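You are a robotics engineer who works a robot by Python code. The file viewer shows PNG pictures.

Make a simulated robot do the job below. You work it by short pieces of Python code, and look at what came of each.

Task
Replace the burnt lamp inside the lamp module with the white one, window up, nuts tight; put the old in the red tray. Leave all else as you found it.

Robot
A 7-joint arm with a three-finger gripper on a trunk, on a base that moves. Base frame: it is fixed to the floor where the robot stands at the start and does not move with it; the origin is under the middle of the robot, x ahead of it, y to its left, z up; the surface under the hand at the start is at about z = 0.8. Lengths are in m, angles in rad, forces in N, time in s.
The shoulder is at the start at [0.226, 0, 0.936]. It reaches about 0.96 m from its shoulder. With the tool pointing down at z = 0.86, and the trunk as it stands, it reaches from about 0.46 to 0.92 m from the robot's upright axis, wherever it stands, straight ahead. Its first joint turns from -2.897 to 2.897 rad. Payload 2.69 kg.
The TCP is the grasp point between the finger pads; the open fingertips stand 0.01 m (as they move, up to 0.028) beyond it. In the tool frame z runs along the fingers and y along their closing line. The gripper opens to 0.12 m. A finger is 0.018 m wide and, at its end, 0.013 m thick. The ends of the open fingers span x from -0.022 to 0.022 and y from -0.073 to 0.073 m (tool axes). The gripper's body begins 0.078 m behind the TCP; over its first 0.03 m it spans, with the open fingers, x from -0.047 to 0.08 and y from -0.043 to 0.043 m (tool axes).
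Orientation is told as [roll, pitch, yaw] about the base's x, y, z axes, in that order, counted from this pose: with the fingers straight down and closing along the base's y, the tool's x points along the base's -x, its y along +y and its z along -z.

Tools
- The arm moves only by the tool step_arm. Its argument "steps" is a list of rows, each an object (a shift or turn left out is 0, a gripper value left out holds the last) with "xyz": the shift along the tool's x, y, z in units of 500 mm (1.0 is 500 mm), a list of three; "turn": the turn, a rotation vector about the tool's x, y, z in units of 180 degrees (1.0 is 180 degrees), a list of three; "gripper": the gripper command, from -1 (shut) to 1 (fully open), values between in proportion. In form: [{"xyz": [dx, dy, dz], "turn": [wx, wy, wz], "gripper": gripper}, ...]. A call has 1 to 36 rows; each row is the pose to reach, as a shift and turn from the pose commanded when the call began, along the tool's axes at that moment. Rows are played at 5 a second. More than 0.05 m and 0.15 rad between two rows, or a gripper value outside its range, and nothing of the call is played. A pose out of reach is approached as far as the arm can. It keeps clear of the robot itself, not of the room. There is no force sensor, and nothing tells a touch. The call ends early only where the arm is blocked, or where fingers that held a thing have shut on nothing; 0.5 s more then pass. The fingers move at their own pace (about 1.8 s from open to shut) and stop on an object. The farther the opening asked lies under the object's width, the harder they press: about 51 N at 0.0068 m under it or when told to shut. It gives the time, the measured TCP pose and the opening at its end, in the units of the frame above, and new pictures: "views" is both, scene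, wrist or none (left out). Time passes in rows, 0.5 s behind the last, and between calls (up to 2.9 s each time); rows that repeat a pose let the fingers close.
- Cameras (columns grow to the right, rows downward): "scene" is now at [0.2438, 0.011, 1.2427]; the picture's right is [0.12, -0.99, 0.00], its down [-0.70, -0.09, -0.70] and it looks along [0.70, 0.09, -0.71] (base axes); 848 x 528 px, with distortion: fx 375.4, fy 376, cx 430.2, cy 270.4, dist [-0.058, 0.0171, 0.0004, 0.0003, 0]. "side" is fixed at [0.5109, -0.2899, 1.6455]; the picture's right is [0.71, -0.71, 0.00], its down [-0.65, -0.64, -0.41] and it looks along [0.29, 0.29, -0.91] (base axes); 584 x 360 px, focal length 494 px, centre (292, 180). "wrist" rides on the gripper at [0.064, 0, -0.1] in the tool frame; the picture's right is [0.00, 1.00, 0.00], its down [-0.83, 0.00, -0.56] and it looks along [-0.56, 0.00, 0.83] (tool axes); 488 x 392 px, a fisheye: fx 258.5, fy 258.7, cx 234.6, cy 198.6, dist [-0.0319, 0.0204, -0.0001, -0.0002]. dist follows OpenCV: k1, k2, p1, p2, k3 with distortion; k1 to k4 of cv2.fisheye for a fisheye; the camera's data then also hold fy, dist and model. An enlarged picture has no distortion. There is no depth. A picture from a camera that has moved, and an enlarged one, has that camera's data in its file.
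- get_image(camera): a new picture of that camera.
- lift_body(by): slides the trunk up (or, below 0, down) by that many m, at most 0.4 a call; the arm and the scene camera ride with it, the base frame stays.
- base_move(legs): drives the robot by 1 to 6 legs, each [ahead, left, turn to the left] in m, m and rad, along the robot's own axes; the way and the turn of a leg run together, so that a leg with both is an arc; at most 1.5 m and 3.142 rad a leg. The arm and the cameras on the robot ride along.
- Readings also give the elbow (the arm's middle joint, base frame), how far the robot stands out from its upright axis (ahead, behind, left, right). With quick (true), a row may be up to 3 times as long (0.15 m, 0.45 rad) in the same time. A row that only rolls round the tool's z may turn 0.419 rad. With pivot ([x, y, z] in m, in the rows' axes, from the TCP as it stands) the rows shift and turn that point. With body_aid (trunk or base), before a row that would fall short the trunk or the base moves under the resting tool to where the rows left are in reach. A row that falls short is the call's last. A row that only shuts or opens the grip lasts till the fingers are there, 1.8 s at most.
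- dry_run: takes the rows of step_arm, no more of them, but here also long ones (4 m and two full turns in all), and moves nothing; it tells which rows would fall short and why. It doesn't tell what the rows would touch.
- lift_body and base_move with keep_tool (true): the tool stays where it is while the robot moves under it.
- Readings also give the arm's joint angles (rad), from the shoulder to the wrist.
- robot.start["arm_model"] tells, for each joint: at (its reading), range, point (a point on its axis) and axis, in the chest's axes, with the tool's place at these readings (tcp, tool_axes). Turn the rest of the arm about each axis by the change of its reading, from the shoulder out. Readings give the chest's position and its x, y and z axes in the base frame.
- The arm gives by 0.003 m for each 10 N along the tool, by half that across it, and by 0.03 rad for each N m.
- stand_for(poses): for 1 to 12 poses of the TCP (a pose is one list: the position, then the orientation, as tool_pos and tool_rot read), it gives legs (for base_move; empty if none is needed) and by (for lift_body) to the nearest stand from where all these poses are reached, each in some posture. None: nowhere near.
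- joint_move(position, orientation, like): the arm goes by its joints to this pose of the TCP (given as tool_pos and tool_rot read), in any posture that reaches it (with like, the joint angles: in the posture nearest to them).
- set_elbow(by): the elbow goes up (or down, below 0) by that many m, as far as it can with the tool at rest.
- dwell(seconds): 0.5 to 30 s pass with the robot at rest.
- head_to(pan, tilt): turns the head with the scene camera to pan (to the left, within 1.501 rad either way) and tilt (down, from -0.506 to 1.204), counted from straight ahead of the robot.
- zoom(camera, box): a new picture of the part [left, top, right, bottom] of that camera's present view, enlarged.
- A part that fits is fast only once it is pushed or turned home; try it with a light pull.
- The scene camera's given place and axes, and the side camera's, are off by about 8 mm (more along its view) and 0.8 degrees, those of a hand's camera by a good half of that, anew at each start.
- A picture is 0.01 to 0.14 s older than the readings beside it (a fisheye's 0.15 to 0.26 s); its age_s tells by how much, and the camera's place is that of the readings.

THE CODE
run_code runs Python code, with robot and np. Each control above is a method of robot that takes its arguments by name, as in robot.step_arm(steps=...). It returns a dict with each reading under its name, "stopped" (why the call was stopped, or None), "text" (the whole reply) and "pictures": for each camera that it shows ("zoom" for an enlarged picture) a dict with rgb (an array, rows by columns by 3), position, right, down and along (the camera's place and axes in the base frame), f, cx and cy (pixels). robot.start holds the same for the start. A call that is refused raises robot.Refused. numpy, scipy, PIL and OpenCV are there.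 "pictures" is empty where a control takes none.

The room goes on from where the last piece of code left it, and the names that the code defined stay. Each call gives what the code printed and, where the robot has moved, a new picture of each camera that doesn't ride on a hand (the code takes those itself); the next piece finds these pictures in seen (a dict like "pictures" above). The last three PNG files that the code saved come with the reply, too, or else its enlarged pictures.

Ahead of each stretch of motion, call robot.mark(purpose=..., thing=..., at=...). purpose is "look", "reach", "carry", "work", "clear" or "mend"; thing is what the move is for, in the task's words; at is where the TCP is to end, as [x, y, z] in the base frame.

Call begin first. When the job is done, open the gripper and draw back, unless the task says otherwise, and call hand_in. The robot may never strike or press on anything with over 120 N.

Request:
begin()

```text
The code runs in /workdir/runs/start0.
time_s: 0.0
tool_pos: [0.5438, -0.1822, 1.0477]
tool_rot: [-0.001, 0.001, 0.0]
finger_gap: 0.1199
joint angles: [-0.525, 2.014, 0.937, 1.796, 0.934, 2.011, 1.578]
elbow: [0.516, 0.1345, 1.1076]
trunk travel left (down, up): [-0.513, 0.1]
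robot x, y, heading: [-0.0006, 0.0005, 0.001]
stands out: [0.605, 0.306, 0.306, 0.306]
chest position: [0.1255, 0.0003, 0.9367]
chest axes: [[1.0, 0.0, 0.0], [0.0, 1.0, 0.0], [0.0, 0.0, 1.0]]
head pan, tilt: [0.124, 0.791]
at 0 s; pictures: scene, side
```

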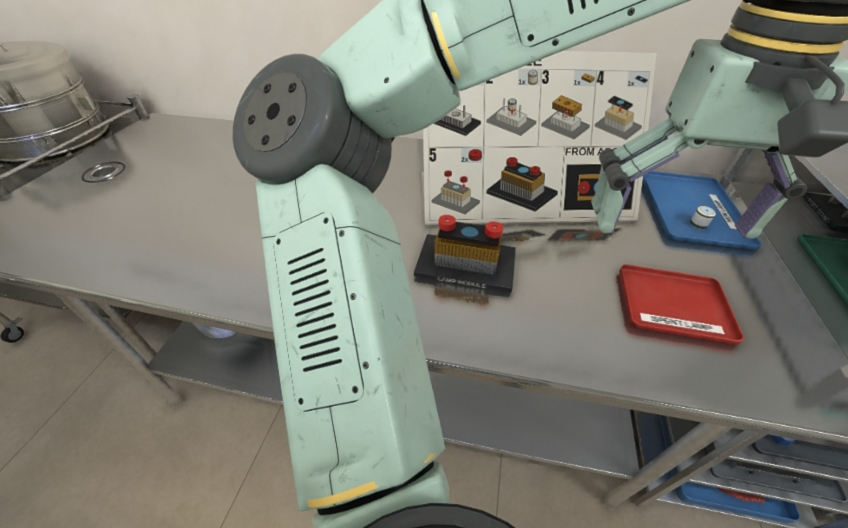

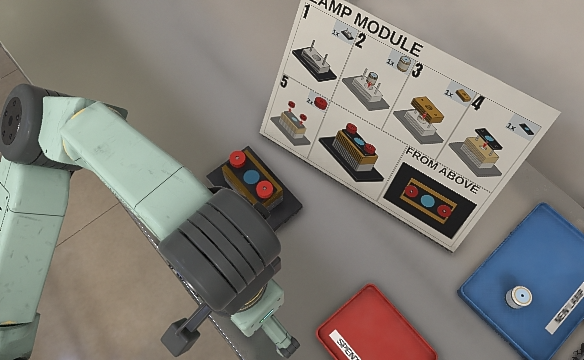

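```python
from PIL import Image
import cv2
print(robot.start.keys())
print(robot.start['text'])
print(robot.start['arm_model'])
def sv(p,n):
    Image.fromarray(p['rgb']).save(n)
z=robot.zoom(camera='side',box=[260,0,420,140]); sv(z['pictures']['zoom'],'a.png')
z=robot.zoom(camera='side',box=[380,60,560,260]); sv(z['pictures']['zoom'],'b.png')
z=robot.zoom(camera='side',box=[190,130,320,240]); sv(z['pictures']['zoom'],'c.png')
print({k:(v if k!='rgb' else v.shape) for k,v in z['pictures']['zoom'].items()})
```

```text
dict_keys(['stopped', 'text', 'time_s', 'tool_pos', 'tool_rot', 'finger_gap', 'joint angles', 'elbow', 'trunk travel left (down, up)', 'robot x, y, heading', 'stands out', 'chest position', 'chest axes', 'head pan, tilt', 'pictures', 'arm_model'])
time_s: 0.0
tool_pos: [0.5438, -0.1822, 1.0477]
tool_rot: [-0.001, 0.001, 0.0]
finger_gap: 0.1199
joint angles: [-0.525, 2.014, 0.937, 1.796, 0.934, 2.011, 1.578]
elbow: [0.516, 0.1345, 1.1076]
trunk travel left (down, up): [-0.513, 0.1]
robot x, y, heading: [-0.0006, 0.0005, 0.001]
stands out: [0.605, 0.306, 0.306, 0.306]
chest position: [0.1255, 0.0003, 0.9367]
chest axes: [[1.0, 0.0, 0.0], [0.0, 1.0, 0.0], [0.0, 0.0, 1.0]]
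head pan, tilt: [0.124, 0.791]
{'at': [-0.52569, 2.01463, 0.93689, 1.79577, 0.9341, 2.00992, 1.57743], 'range': [[-2.86234, 2.86234], [-1.15192, 2.16421], [-2.56563, 2.56563], [0.03491, 2.56563], [-2.86234, 2.86234], [-2.00713, 2.00713], [-3.00197, 3.00197]], 'point': [[0.1, 0.0, 0.1], [0.1, 0.0, 0.0], [0.1844, 0.0489, 0.0464], [0.3877, 0.1341, 0.1734], [0.4167, 0.0389, 0.2414], [0.418, -0.1826, 0.3456], [0.418, -0.1826, 0.2756]], 'axis': [[0.0, 0.0, -1.0], [0.5018, -0.865, 0.0], [0.7812, 0.4532, 0.4293], [0.5964, -0.3388, -0.7277], [0.0054, -0.9049, 0.4257], [1.0, 0.0059, -0.0002], [-0.0002, -0.0005, -1.0]], 'slides': [False, False, False, False, False, False, False], 'tcp': [0.418, -0.1827, 0.1102], 'tool_axes': [[-1.0, 0.0008, 0.0002], [0.0008, 1.0, -0.0005], [-0.0002, -0.0005, -1.0]]}
{'position': array([ 0.5109, -0.2899,  1.6455]), 'right': array([ 0.7059, -0.7083,  0.    ]), 'down': array([-0.647 , -0.6449, -0.4067]), 'along': array([ 0.2881,  0.2871, -0.9136]), 'f': 1618.5, 'cx': 413.1, 'cy': 163.6, 'age_s': 0.121, 'rgb': (360, 584, 3)}
at 0 s; pictures: a.png, b.png, c.png
```

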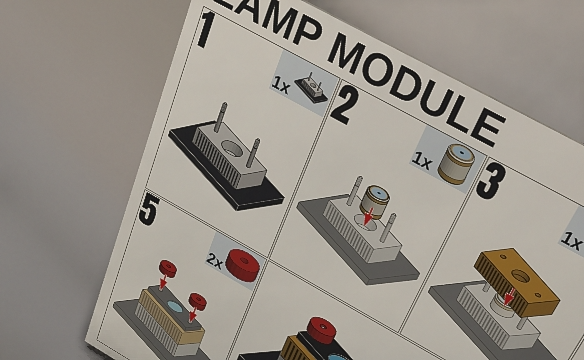

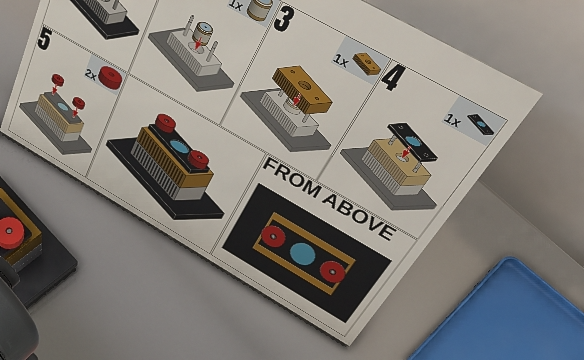

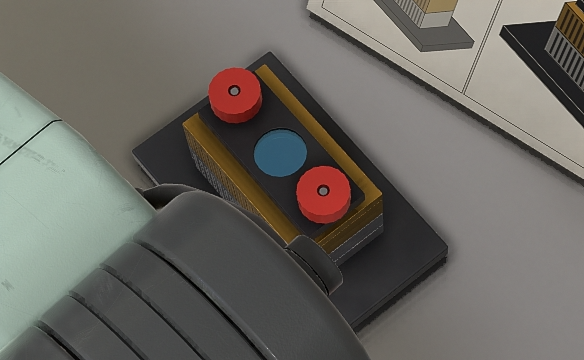

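```python
def zm(cam,box,n,up=1):
    z=robot.zoom(camera=cam,box=box); p=z['pictures']['zoom']
    im=Image.fromarray(p['rgb'])
    if up!=1: im=im.resize((int(im.width*up),int(im.height*up)),Image.LANCZOS)
    im.save(n); return p
p=zm('side',[330,40,420,120],'a.png',2)
p=zm('side',[385,70,495,165],'b.png',2)
p=zm('side',[440,100,540,190],'c.png',2)
```

```text
at 0 s; pictures: a.png, b.png, c.png
```

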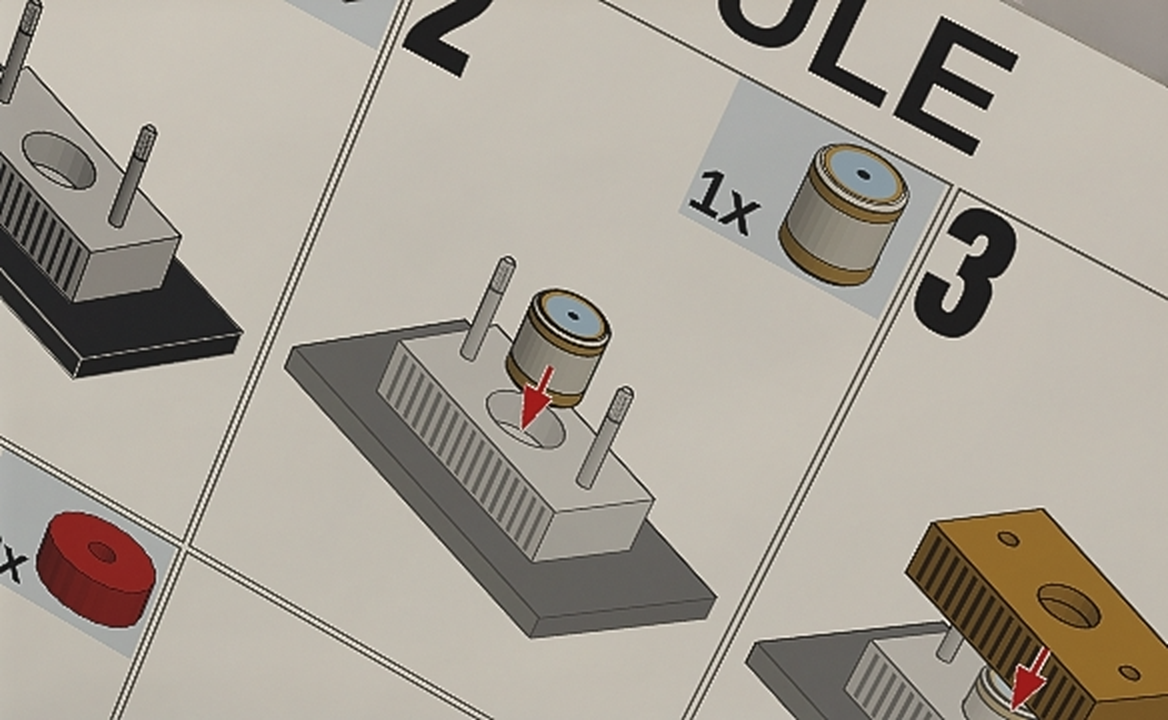

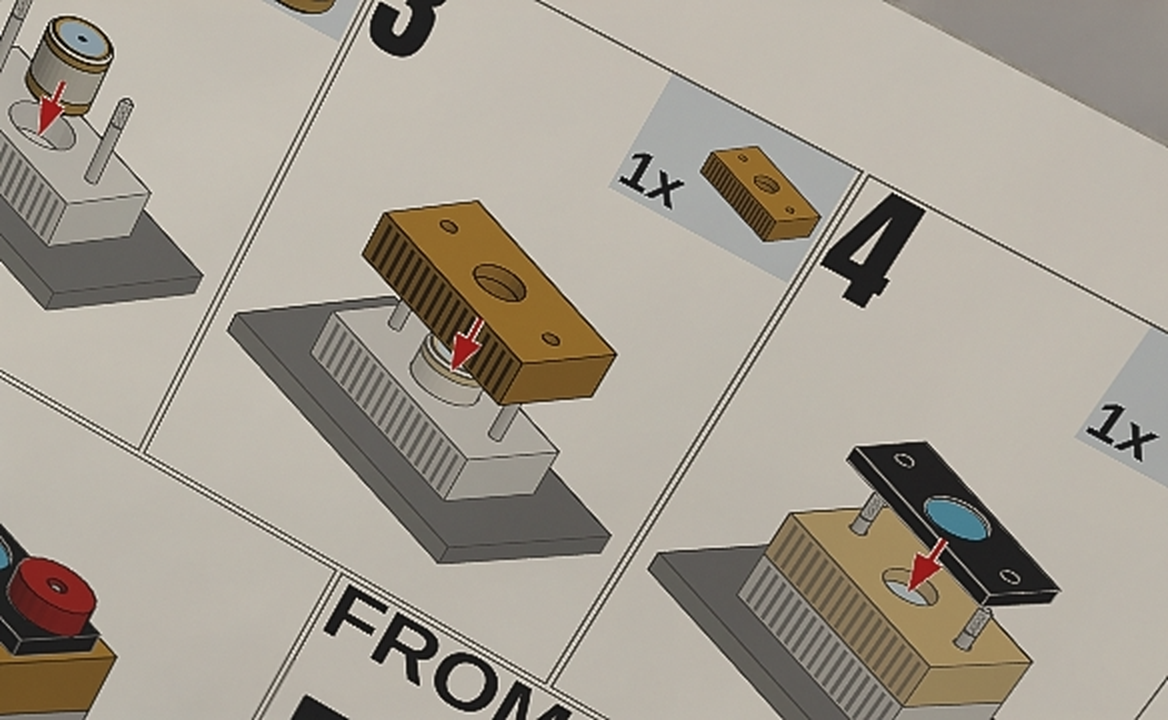

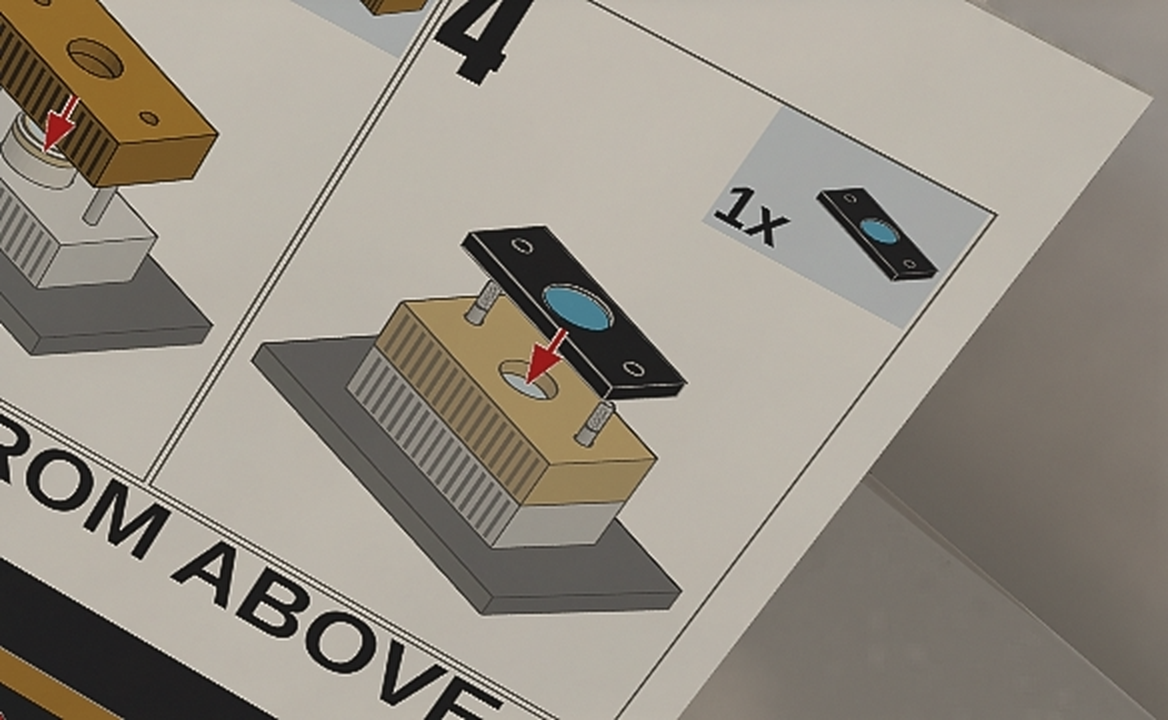

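```python
S_mod=zm('scene',[400,205,540,305],'a.png',1.5)
S_blue=zm('scene',[630,160,780,260],'b.png',1.5)
S_sheet=zm('scene',[410,40,670,240],'c.png',1.5)
```

```text
at 0 s; pictures: a.png, b.png, c.png
```

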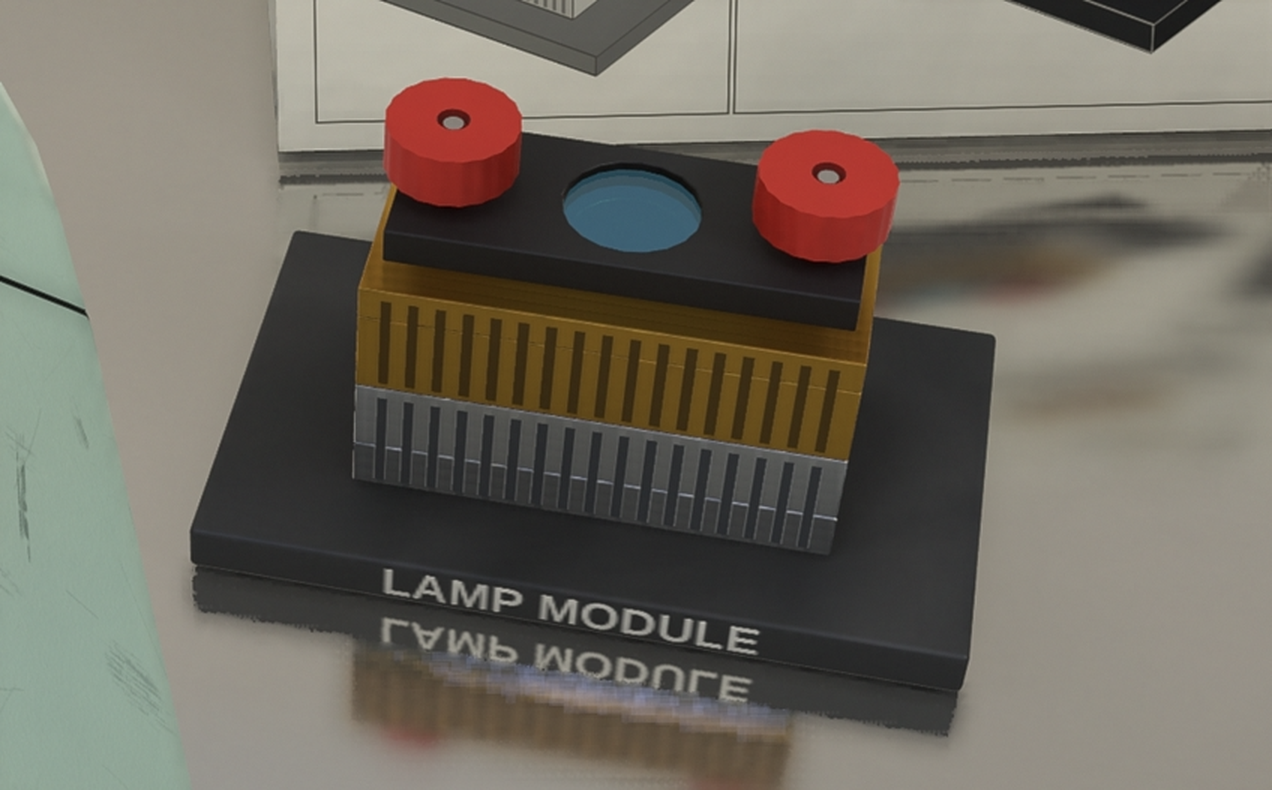

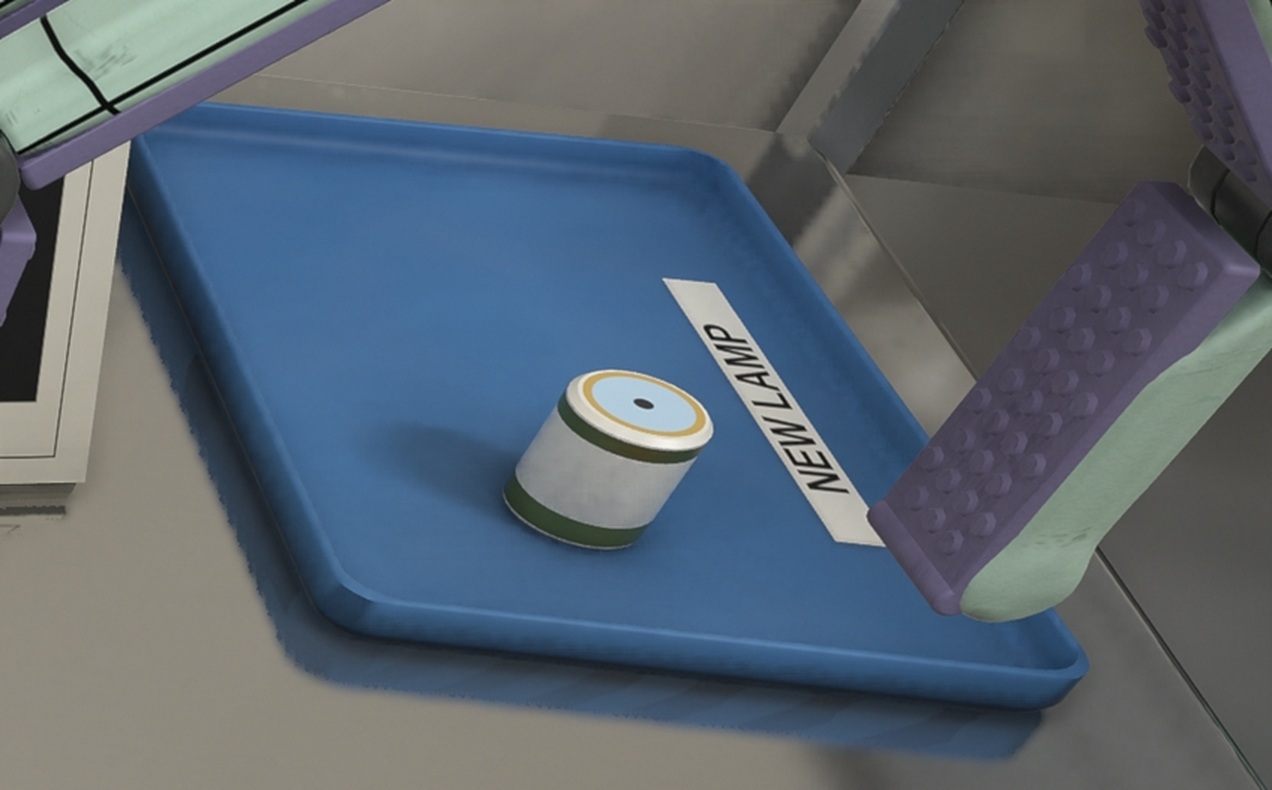

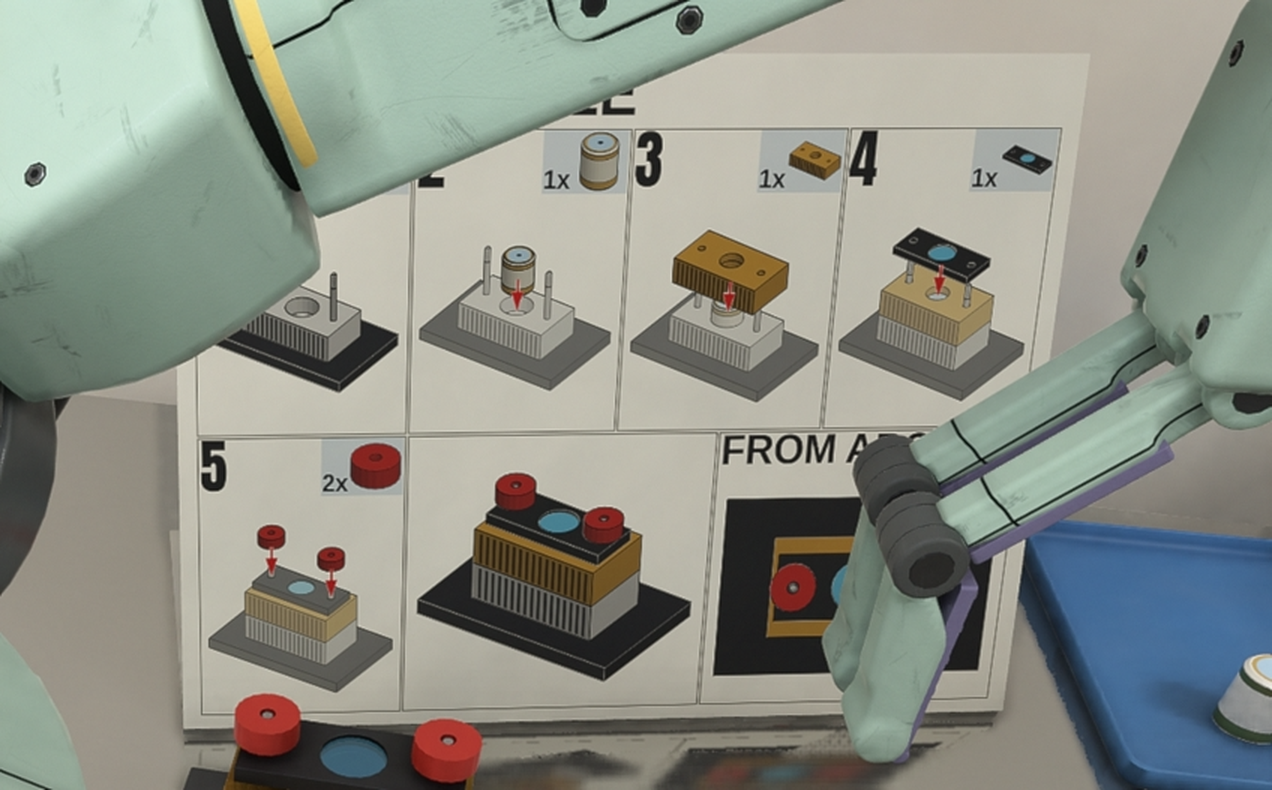

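```python
r=robot.get_image(camera='wrist'); W0=r['pictures']['wrist']; print({k:(v if k!='rgb' else v.shape) for k,v in W0.items()})
Image.fromarray(W0['rgb']).resize((976,784),Image.LANCZOS).save('a.png')
D_mod=zm('side',[200,135,310,235],'b.png',2)
D_blue=zm('side',[470,260,580,340],'c.png',2)
for p in (S_mod,D_mod,S_blue,D_blue): print({k:(v if k!='rgb' else v.shape) for k,v in p.items()})
print(r['text'])
```

```text
{'position': array([ 0.48  , -0.1831,  1.1471]), 'right': array([-4.7e-03,  1.0e+00,  8.0e-04]), 'down': array([0.8313, 0.0036, 0.5557]), 'along': array([ 0.5557,  0.0032, -0.8313]), 'f': 258.5, 'cx': 234.6, 'cy': 198.6, 'fy': 258.7, 'dist': array([-0.0319,  0.0204, -0.0001, -0.0002]), 'model': 'fisheye', 'age_s': 0.179, 'rgb': (392, 488, 3)}
{'position': array([0.2438, 0.011 , 1.2427]), 'right': array([ 0.1241, -0.9923,  0.    ]), 'down': array([-0.7048, -0.0881, -0.704 ]), 'along': array([ 0.6985,  0.0873, -0.7102]), 'f': 1969.3, 'cx': 213.5, 'cy': 344.9, 'age_s': 0.035, 'rgb': (527, 848, 3)}
{'position': array([ 0.5109, -0.2899,  1.6455]), 'right': array([ 0.7059, -0.7083,  0.    ]), 'down': array([-0.647 , -0.6449, -0.4067]), 'along': array([ 0.2881,  0.2871, -0.9136]), 'f': 1780.4, 'cx': 425.2, 'cy': 162.0, 'age_s': 0.121, 'rgb': (360, 584, 3)}
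{'position': array([0.2438, 0.011 , 1.2427]), 'right': array([ 0.1241, -0.9923,  0.    ]), 'down': array([-0.7048, -0.0881, -0.704 ]), 'along': array([ 0.6985,  0.0873, -0.7102]), 'f': 1892.2, 'cx': -1006.5, 'cy': 580.3, 'age_s': 0.035, 'rgb': (527, 848, 3)}
{'position': array([ 0.5109, -0.2899,  1.6455]), 'right': array([ 0.7059, -0.7083,  0.    ]), 'down': array([-0.647 , -0.6449, -0.4067]), 'along': array([ 0.2881,  0.2871, -0.9136]), 'f': 2225.5, 'cx': -730.0, 'cy': -360.0, 'age_s': 0.121, 'rgb': (360, 584, 3)}
taken
at 0 s; pictures: a.png, b.png, c.png
```

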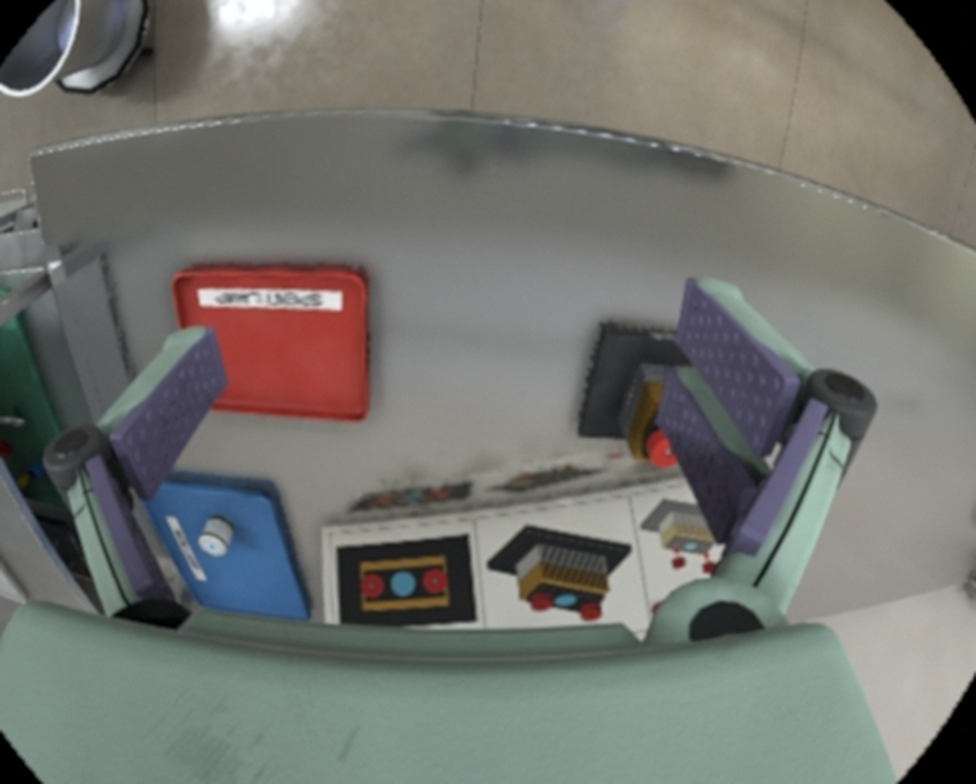

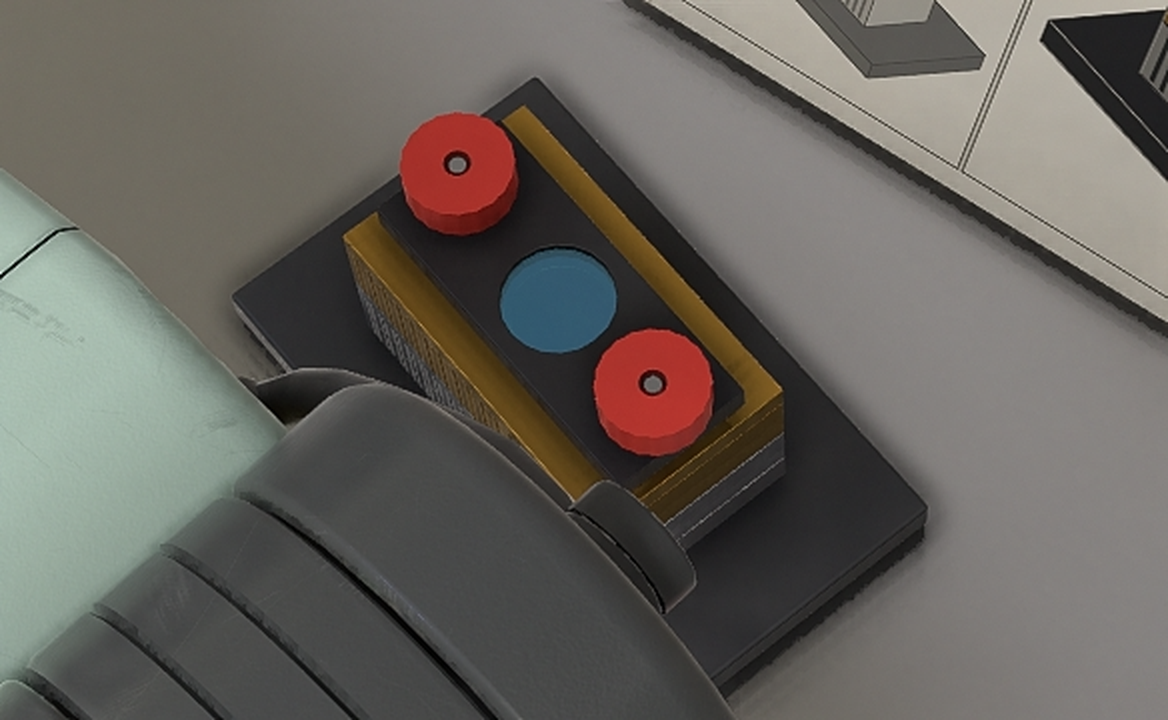

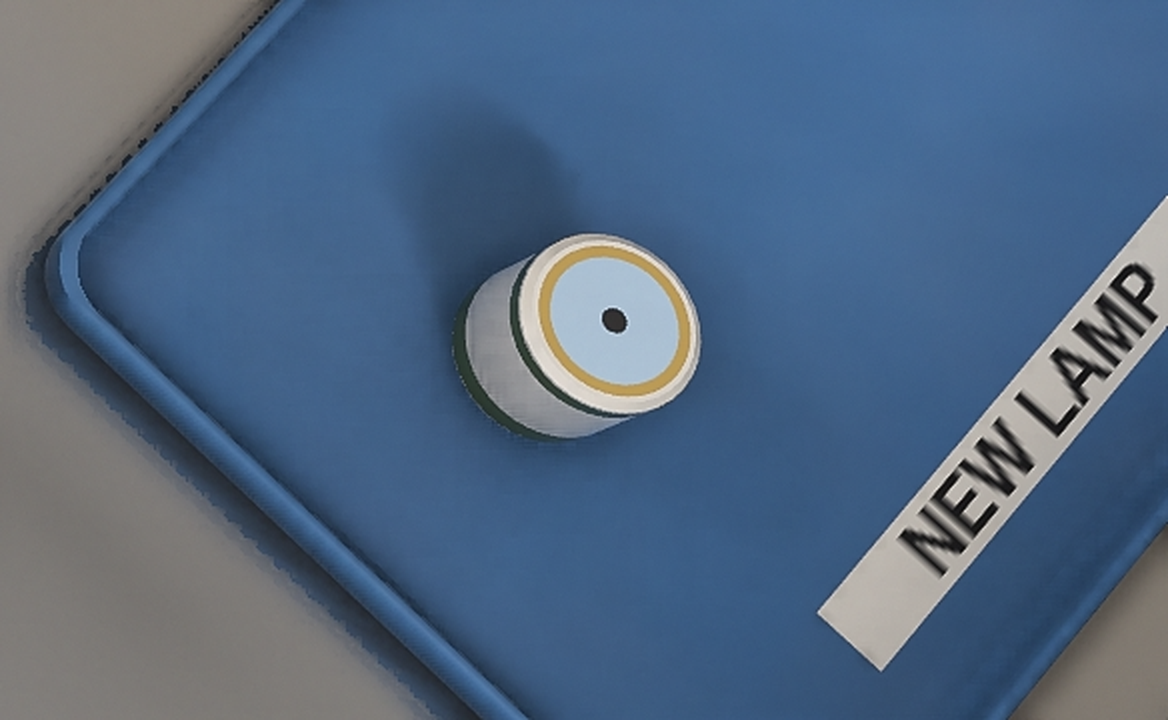

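```python
np.set_printoptions(precision=4,suppress=True,linewidth=160)
from scipy.spatial.transform import Rotation as Rot
from scipy.optimize import least_squares
def camR(p):
    M=np.array([p['right'],p['down'],p['along']]).T
    U,_,Vt=np.linalg.svd(M); return U@Vt
def ray(p,u,v,up=1):
    u=(u+0.5)/up-0.5; v=(v+0.5)/up-0.5
    d=np.array([(u-p['cx'])/p['f'],(v-p['cy'])/p.get('fy',p['f']),1.0])
    if 'dist' in p:
        K=np.array([[p['f'],0,p['cx']],[0,p['fy'],p['cy']],[0,0,1]])
        pt=np.array([[[u,v]]],float)
        q=(cv2.fisheye.undistortPoints(pt,K,np.array(p['dist'],float)) if p.get('model')=='fisheye' else cv2.undistortPoints(pt,K,np.array(p['dist'],float)))[0,0]
        d=np.array([q[0],q[1],1.0])
    d=camR(p)@d
    return np.array(p['position']),d/np.linalg.norm(d)
def tri(*rays):
    A=np.zeros((3,3));b=np.zeros(3)
    for o,d in rays:
        M=np.eye(3)-np.outer(d,d);A+=M;b+=M@o
    X=np.linalg.solve(A,b)
    return X,np.array([np.linalg.norm(np.cross(X-o,d)) for o,d in rays])
def onz(r,z):
    o,d=r; return o+d*(z-o[2])/d[2]
pairs={'nutL':((453,119),(457,163)),'nutR':((828,173),(652,383)),'win':((632,206),(558,298)),
'goldFL':((360,289),(344,237)),'baseFL':((191,530),(232,297)),'baseBL':((296,231),(536,77)),'baseBR':((996,336),(928,511))}
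for k,(a,b) in pairs.items():
    print(k,*tri(ray(S_mod,*a,1.5),ray(D_mod,*b,2)))
print('lamp',*tri(ray(S_blue,643,404,1.5),ray(D_blue,614,320,2)))
```

```text
nutL [0.7143 0.0448 0.8818] [0.0019 0.0019]
nutR [ 0.7077 -0.0293  0.8809] [0.0021 0.0021]
win [0.7111 0.0079 0.866 ] [0.002 0.002]
goldFL [0.6875 0.06   0.8584] [0.0018 0.0018]
baseFL [0.6677 0.092  0.8055] [0.0011 0.0011]
baseBL [0.7673 0.0833 0.8049] [0.0014 0.0014]
baseBR [ 0.7532 -0.0765  0.8026] [0.0013 0.0013]
lamp [ 0.8904 -0.4496  0.8208] [0.0021 0.0021]
at 0 s; pictures: none, as the robot has not moved
```

```python
SC0=robot.start['pictures']['scene']; SD0=robot.start['pictures']['side']
print({k:(v if k!='rgb' else v.shape) for k,v in SC0.items()})
for k,(a,b) in {'sheetBL':((425,223),(261,132)),'sheetBR':((638,219),(453,251)),'sheetTR':((657,52),(560,111))}.items():
    print(k,*tri(ray(SC0,*a),ray(SD0,*b)))
for k,a in {'redBL':(620,265),'redBR':(717,277),'redFR':(744,341),'redFL':(630,324)}.items(): print(k,onz(ray(SC0,*a),0.805))
for k,a in {'edge1':(430,360),'edge2':(800,424),'edge0':(100,293)}.items(): print(k,onz(ray(SC0,*a),0.793))
S_grip=zm('scene',[580,20,848,250],'a.png',1.5)
D_grip=zm('side',[150,260,320,360],'b.png',2)
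W_z0=zm('wrist',[260,120,460,280],'c.png',2)
print({k:(v if k!='rgb' else v.shape) for k,v in W_z0.items()})
```

```text
{'position': array([0.2438, 0.011 , 1.2427]), 'right': array([ 0.1241, -0.9923,  0.    ]), 'down': array([-0.7048, -0.0881, -0.704 ]), 'along': array([ 0.6985,  0.0873, -0.7102]), 'f': 375.4, 'cx': 430.2, 'cy': 270.4, 'fy': 376.0, 'dist': array([-0.058 ,  0.0171,  0.0004,  0.0003,  0.    ]), 'model': 'radial', 'age_s': 0.035, 'rgb': (528, 848, 3)}
sheetBL [0.8084 0.0922 0.7966] [0.0006 0.0006]
sheetBR [ 0.8813 -0.3238  0.7941] [0.0029 0.0029]
sheetTR [ 1.0298 -0.2986  1.0572] [0.0048 0.0048]
redBL [ 0.7269 -0.2516  0.805 ]
redBR [ 0.7183 -0.4097  0.805 ]
redFR [ 0.5896 -0.3965  0.805 ]
redFL [ 0.6014 -0.238   0.805 ]
edge1 [0.5151 0.0452 0.793 ]
edge2 [ 0.4775 -0.4219  0.793 ]
edge0 [0.5667 0.6006 0.793 ]
{'position': array([ 0.48  , -0.1831,  1.1471]), 'right': array([-0.0047,  1.    ,  0.0008]), 'down': array([0.8313, 0.0036, 0.5557]), 'along': array([ 0.5557,  0.0032, -0.8313]), 'f': 411.6, 'cx': -40.8, 'cy': 240.2, 'age_s': 0.179, 'rgb': (488, 488, 3)}
at 0 s; pictures: a.png, b.png, c.png
```

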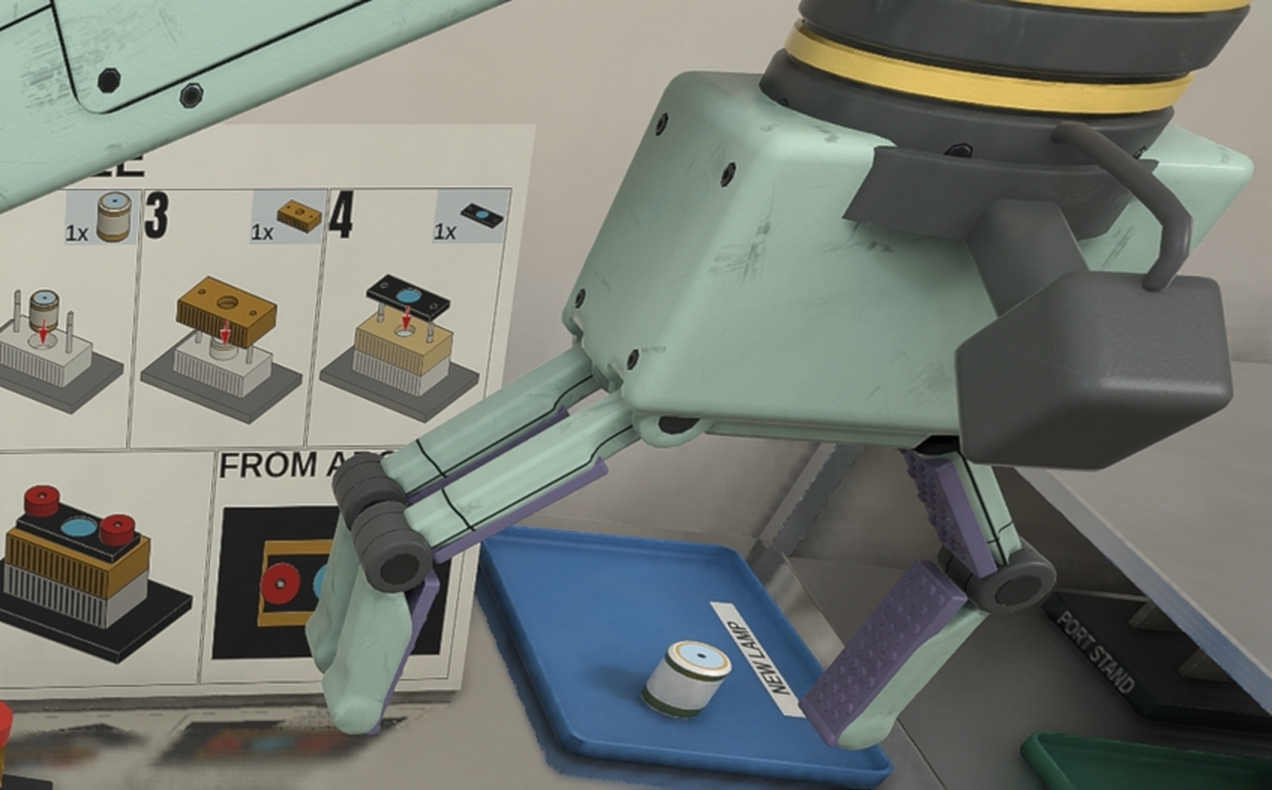

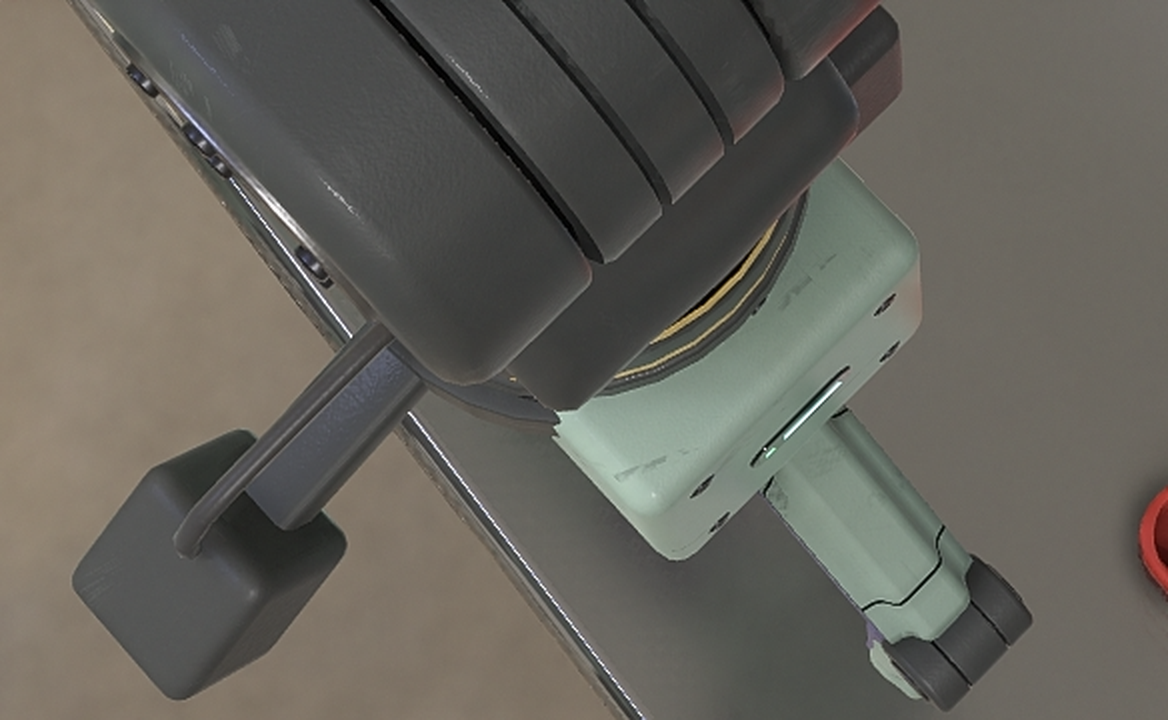

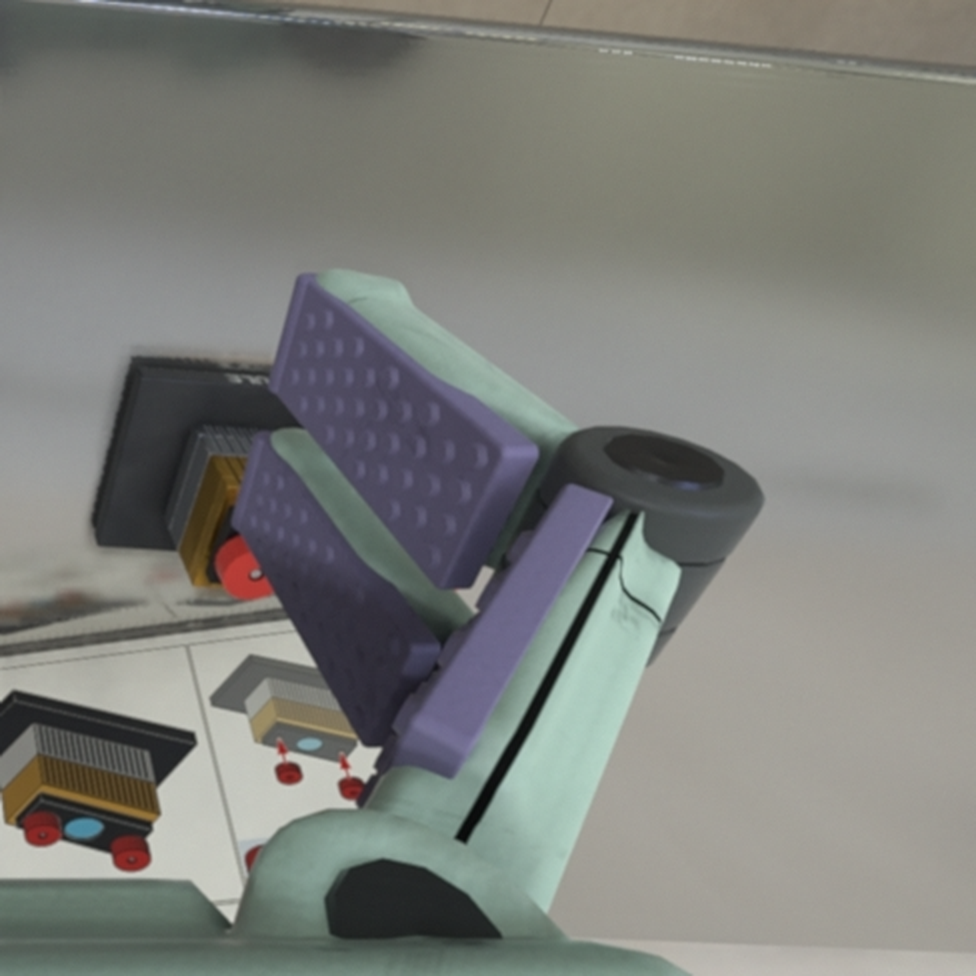

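```python
R0=np.diag([-1.,1,-1])
def Rrpy(rpy): return Rot.from_euler('xyz',rpy).as_matrix()@R0
def Ryaw(y): return Rrpy([0,0,y])
cmd={'p':np.array(robot.start['tool_pos'],float),'yaw':0.0,'tilt':np.zeros(2),'g':0.12}
LOG=[]
def Rof(yaw,tilt): return Rot.from_rotvec([tilt[0],tilt[1],0]).as_matrix()@Ryaw(yaw)
def gval(w): return float(np.clip(w/0.06-1,-1,1))
def mkrows(path):
    Rc=Rof(cmd['yaw'],cmd['tilt']); rows=[]
    for (p,yaw,g,tilt) in path:
        d=Rc.T@(np.array(p)-cmd['p'])
        if np.allclose(tilt,cmd['tilt']): w=np.array([0,0,-(yaw-cmd['yaw'])])
        else: w=Rot.from_matrix(Rc.T@Rof(yaw,tilt)).as_rotvec()
        row={'xyz':[float(x) for x in d/0.5],'turn':[float(x) for x in w/np.pi]}
        if g is not None: row['gripper']=gval(g)
        rows.append(row)
    return rows
def smooth(n):
    t=np.arange(1,n+1)/n
    if n<4: return t
    a=min(0.5,2.5/n)  # trapezoid speed
    tt=np.linspace(0,1,1001); v=np.minimum(1,np.minimum(tt,1-tt)/a); s=np.cumsum(v); s/=s[-1]
    return np.interp(t,tt,s)
def plan(pts,yaw=None,g=None,v=0.04,w=0.14,r=0.03,yspan=(0,1),gspan=(0,1),tilt=None,start=None):
    st=start or cmd
    P=[np.array(st['p'],float)]+[np.array(p,float) for p in pts]
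    C=[P[0]]
    for i in range(1,len(P)-1):
        a,b,c=P[i-1],P[i],P[i+1]; la=np.linalg.norm(b-a); lc=np.linalg.norm(c-b)
        ra=min(r,la/2); rc=min(r,lc/2)
        A=b+(a-b)/la*ra; B=b+(c-b)/lc*rc
        for t in np.linspace(0,1,12): C.append((1-t)**2*A+2*t*(1-t)*b+t*t*B)
    C.append(P[-1]); C=np.array(C)
    s=np.r_[0,np.cumsum(np.linalg.norm(np.diff(C,axis=0),axis=1))]; L=max(s[-1],1e-9)
    y0=st['yaw']; y1=y0 if yaw is None else yaw
    t0=np.array(st['tilt']); t1=t0 if tilt is None else np.array(tilt)
    u=np.linspace(0,1,801)
    fy=np.clip((u-yspan[0])/(yspan[1]-yspan[0]),0,1); Y=y0+(y1-y0)*fy
    cost=np.r_[0,np.cumsum(np.maximum(np.diff(u)*L/v,np.abs(np.diff(Y))/w))]+u*1e-6
    n=max(1,int(np.ceil(cost[-1])))
    while n>=4 and np.max(np.diff(np.r_[0,smooth(n)]))*cost[-1]>1.0: n+=1
    us=np.interp(smooth(n)*cost[-1],cost,u); out=[]
    for q in us:
        p=np.array([np.interp(q*L,s,C[:,k]) for k in range(3)]) if s[-1]>0 else P[0]
        gg=None if (g is None or q<gspan[0]) else g
        f=np.interp(q,u,fy)
        out.append((p,y0+(y1-y0)*f,gg,t0+(t1-t0)*f))
    return out
def endof(path): return {'p':path[-1][0],'yaw':path[-1][1],'tilt':path[-1][3]}
def play(path,views=None):
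    global last
    for i in range(0,len(path),36):
        ch=path[i:i+36]
        r=robot.step_arm(steps=mkrows(ch))
        last=r
        if r['stopped']:
            print('STOPPED',r['text']); return r
        cmd['p']=np.array(ch[-1][0],float); cmd['yaw']=ch[-1][1]; cmd['tilt']=np.array(ch[-1][3])
        for c in ch:
            if c[2] is not None: cmd['g']=c[2]
    LOG.append((dict(cmd),r))
    print('t',r['time_s'],'cmd',cmd['p'],round(cmd['yaw'],3),'pos',r['tool_pos'],'rot',r['tool_rot'],'gap',r['finger_gap'],'\n   q',r['joint angles'],'elbow',r['elbow'],'chest',r['chest position'])
    return r
def dry(path):
    r=robot.dry_run(steps=mkrows(path)); print(r['text']); return r
pa=plan([[0.708,-0.029,0.97]],yaw=-1.0,g=0.05)
print(len(pa)); r=dry(pa); print(r.keys())
for yw in (-1.2,-1.5,-1.8,-0.7):
    r=dry([(np.array([0.708,-0.029,0.90]),yw,None,np.zeros(2))])
```

```text
10
would fall short: row 9, 10 (row 9: joint 6, 7 at its end (1 is at the shoulder); short by 0.019 m and 0.07 rad; another posture of the arm reaches the last pose; with body_aid the robot looks for a place from which the rows are in reach)
dict_keys(['stopped', 'text', 'would fall short', 'pictures'])
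would fall short: row 1 (row 1: joint 6, 7 at its end (1 is at the shoulder); short by 0.047 m and 0.209 rad; another posture of the arm reaches the last pose; with body_aid the robot looks for a place from which the rows are in reach)
would fall short: row 1 (row 1: joint 6, 7 at its end (1 is at the shoulder); short by 0.079 m and 0.436 rad; another posture of the arm reaches the last pose; with body_aid the robot looks for a place from which the rows are in reach)
would fall short: row 1 (row 1: joint 6, 7 at its end (1 is at the shoulder); short by 0.103 m and 0.681 rad; another posture of the arm reaches the last pose; with body_aid the robot looks for a place from which the rows are in reach)
every row is in reach
at 0 s; pictures: scene, side
```

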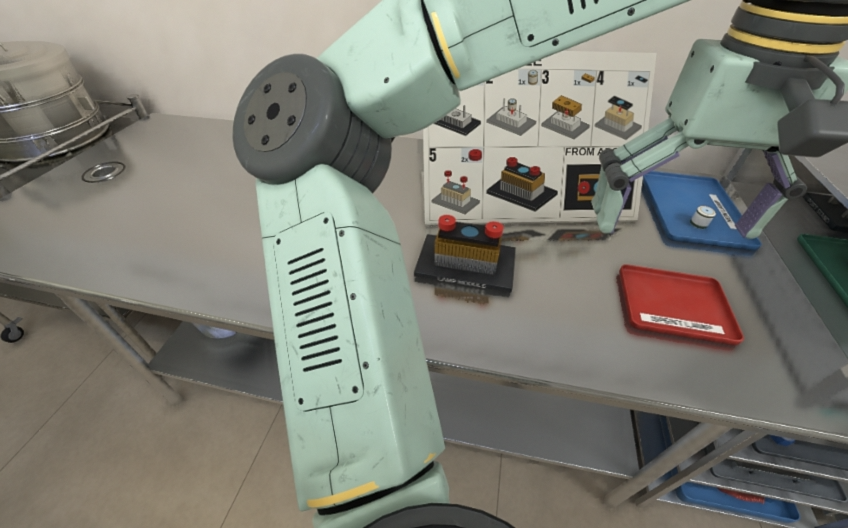

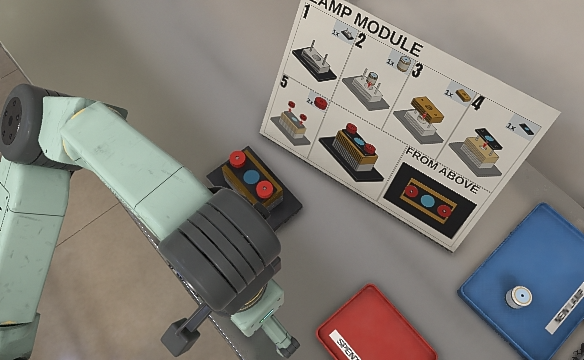

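```python
AM=robot.start['arm_model']; q0=np.array(AM['at']); QR=np.array(AM['range'])
def fk(q,chest=np.array([0.1255,0.0003,0.9367])):
    R=np.eye(3);t=np.zeros(3);pts=[]
    for i in range(7):
        a=np.array(AM['axis'][i]);a=a/np.linalg.norm(a);p=np.array(AM['point'][i])
        pts.append(R@p+t+chest)
        Ri=Rot.from_rotvec(a*(q[i]-q0[i])).as_matrix()
        t=t+R@(p-Ri@p);R=R@Ri
    return R@np.array(AM['tcp'])+t+chest,R@np.array(AM['tool_axes']).T,pts
def ik(p,yaw,q3,qi,chest):
    def f(x):
        P,R,_=fk(x,chest); return np.r_[P-p,0.3*Rot.from_matrix(R@Ryaw(yaw).T).as_rotvec(),0.3*(x[2]-q3)]
    s=least_squares(f,qi); return s.x,s.cost
for dz in (0,0.09):
  for P in ([0.708,-0.029,0.895],[0.89,-0.45,0.83]):
    ch=np.array([0.1255,0.0003,0.9367+dz]); qi=q0.copy(); print(dz,P)
    for q3 in (1.3,1.1,0.9,0.6,0.3,0):
        qi,c=ik(np.array(P),0,q3,qi,ch); print('  ',qi.round(2),round(c,6),fk(qi,ch)[2][3].round(3))
```

```text
0 [0.708, -0.029, 0.895]
   [-0.85  1.85  1.3   1.73  1.25  1.78  2.19] 0.0 [0.478 0.236 1.044]
   [-0.76  1.61  1.1   1.73  1.44  2.03  2.13] 0.0 [0.508 0.224 0.968]
   [-0.64  1.42  0.9   1.73  1.63  2.25  2.12] 0.0 [0.531 0.192 0.905]
   [-0.42  1.23  0.6   1.73  1.95  2.53  2.21] 0.0 [0.552 0.125 0.842]
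   [-0.18  1.12  0.3   1.73  2.41  2.73  2.5 ] 0.0 [0.56  0.052 0.81 ]
   [0.06 1.09 0.   1.73 3.14 2.82 3.08] 0.0 [ 0.56 -0.02  0.8 ]
0 [0.89, -0.45, 0.83]
   [0.5  1.71 1.3  0.2  1.82 1.61 2.45] 0.002488 [ 0.521 -0.2    0.995]
   [0.51 1.69 1.1  0.2  2.03 1.63 2.46] 0.002488 [ 0.521 -0.2    0.995]
   [0.52 1.67 0.9  0.2  2.23 1.65 2.47] 0.002488 [ 0.521 -0.2    0.995]
   [0.54 1.65 0.6  0.2  2.53 1.67 2.49] 0.002488 [ 0.521 -0.2    0.995]
   [0.57 1.64 0.3  0.2  2.84 1.68 2.52] 0.002488 [ 0.521 -0.2    0.995]
   [0.6  1.64 0.   0.2  3.14 1.69 2.55] 0.002488 [ 0.521 -0.2    0.995]
0.09 [0.708, -0.029, 0.895]
   [-0.84  1.57  1.3   1.83  1.5   1.83  2.14] 0.0 [0.492 0.245 1.035]
   [-0.75  1.34  1.1   1.83  1.7   2.08  2.15] 0.0 [0.506 0.218 0.959]
   [-0.63  1.16  0.9   1.83  1.89  2.28  2.2 ] 0.0 [0.516 0.177 0.903]
   [-0.42  0.99  0.6   1.83  2.22  2.51  2.38] 0.0 [0.523 0.11  0.852]
   [-0.18  0.89  0.3   1.83  2.63  2.65  2.67] 0.0 [0.524 0.045 0.828]
   [0.06 0.87 0.   1.83 3.14 2.7  3.08] 0.0 [ 0.522 -0.018  0.82 ]
0.09 [0.89, -0.45, 0.83]
   [0.5  1.59 1.3  0.2  1.84 1.51 2.45] 0.001991 [ 0.525 -0.202  1.044]
   [0.51 1.57 1.1  0.2  2.04 1.53 2.46] 0.001991 [ 0.525 -0.202  1.044]
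   [0.52 1.56 0.9  0.2  2.24 1.55 2.47] 0.001991 [ 0.525 -0.202  1.044]
   [0.54 1.54 0.6  0.2  2.54 1.57 2.49] 0.001991 [ 0.525 -0.202  1.044]
   [0.57 1.53 0.3  0.2  2.84 1.58 2.52] 0.001991 [ 0.525 -0.202  1.044]
   [0.6  1.52 0.   0.2  3.14 1.59 2.55] 0.001991 [ 0.525 -0.202  1.044]
at 0 s; pictures: none, as the robot has not moved
```

```python
r=robot.stand_for(poses=[[0.89,-0.45,0.83,0,0,0],[0.89,-0.45,0.93,0,0,0],[0.714,0.045,0.89,0,0,0],[0.62,-0.15,0.82,0,0,1.48],[0.66,-0.32,0.83,0,0,1.48]]); print(r['text'])
S_r=zm('scene',[660,120,848,440],'a.png',1.3)
W_r=zm('wrist',[0,60,150,310],'b.png',2)
for p in (S_r,W_r): print({k:(v if k!='rgb' else v.shape) for k,v in p.items()})
ch=np.array([0.1255+0.08,-0.2,0.9367])
for P in ([0.708,-0.029,0.895],[0.714,0.045,0.895],[0.89,-0.45,0.83],[0.89,-0.45,0.93],[0.62,-0.15,0.82],[0.7,-0.15,0.82],[0.66,-0.32,0.83]):
    qi=q0.copy(); print(P)
    for q3 in (1.4,1.2,1.0):
        qi,c=ik(np.array(P),0,q3,qi,ch); print('  ',qi.round(2),round(c,6),fk(qi,ch)[2][3].round(3))
```

```text
legs: [[0.15, -0.3, 0.0]]
by: 0.0
{'position': array([0.2438, 0.011 , 1.2427]), 'right': array([ 0.1241, -0.9923,  0.    ]), 'down': array([-0.7048, -0.0881, -0.704 ]), 'along': array([ 0.6985,  0.0873, -0.7102]), 'f': 589.2, 'cx': 126.2, 'cy': 248.0, 'age_s': 0.035, 'rgb': (527, 848, 3)}
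{'position': array([ 0.48  , -0.1831,  1.1471]), 'right': array([-0.0047,  1.    ,  0.0008]), 'down': array([0.8313, 0.0036, 0.5557]), 'along': array([ 0.5557,  0.0032, -0.8313]), 'f': 303.2, 'cx': 531.1, 'cy': 278.0, 'age_s': 0.179, 'rgb': (488, 488, 3)}
[0.708, -0.029, 0.895]
   [-1.47  2.08  1.4   1.89  1.04  1.56  2.67] 0.0 [0.373 0.106 1.117]
   [-1.38  1.77  1.2   1.89  1.25  1.85  2.54] 0.0 [0.406 0.137 1.021]
   [-1.24  1.52  1.    1.89  1.43  2.13  2.47] 0.0 [0.449 0.132 0.936]
[0.714, 0.045, 0.895]
   [-2.72  3.89  1.4   1.76 -0.77  1.32  4.3 ] 0.0 [ 0.549 -0.27   1.195]
   [-2.8   3.73  1.2   1.76 -0.59  1.21  4.16] 0.0 [ 0.515 -0.24   1.229]
   [-2.91  3.62  1.    1.76 -0.44  1.15  4.04] 0.0 [ 0.49  -0.213  1.248]
[0.89, -0.45, 0.83]
   [-0.16  1.7   1.4   1.11  1.53  1.78  2.17] 0.0 [ 0.663 -0.179  0.989]
   [-0.12  1.58  1.2   1.11  1.73  1.91  2.18] 0.0 [ 0.667 -0.189  0.953]
   [-0.07  1.47  1.    1.11  1.94  2.02  2.21] 0.0 [ 0.667 -0.206  0.919]
[0.89, -0.45, 0.93]
   [-0.08  1.87  1.4   0.93  1.42  1.88  2.25] 0.0 [ 0.649 -0.206  1.05 ]
   [-0.05  1.77  1.2   0.93  1.63  1.99  2.24] 0.0 [ 0.657 -0.214  1.022]
   [-0.01  1.68  1.    0.93  1.84  2.09  2.26] 0.0 [ 0.661 -0.227  0.995]
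[0.62, -0.15, 0.82]
   [-1.96  3.31  1.4   2.36 -0.24  0.77  3.54] 0.0 [ 0.363 -0.248  1.29 ]
   [-2.13  3.23  1.2   2.36 -0.12  0.75  3.42] 0.0 [ 0.358 -0.221  1.294]
   [-2.32  3.2   1.    2.36 -0.08  0.75  3.38] 0.0 [ 0.356 -0.21   1.295]
[0.7, -0.15, 0.82]
   [-1.24  1.87  1.4   2.12  1.23  1.56  2.24] 0.0 [0.451 0.112 1.048]
   [-1.14  1.51  1.2   2.12  1.42  1.92  2.15] 0.0 [0.487 0.113 0.928]
   [-1.    1.24  1.    2.12  1.59  2.22  2.13] 0.0 [0.519 0.075 0.838]
[0.66, -0.32, 0.83]
   [-0.85  1.99  1.4   2.18  1.13  1.47  1.8 ] 0.0 [0.547 0.023 1.088]
   [-0.74  1.58  1.2   2.18  1.34  1.87  1.66] 0.0 [0.594 0.017 0.953]
   [-0.58  1.28  1.    2.18  1.5   2.2   1.61] 0.0 [ 0.614 -0.032  0.851]
at 0 s; pictures: scene, side, a.png, b.png
```

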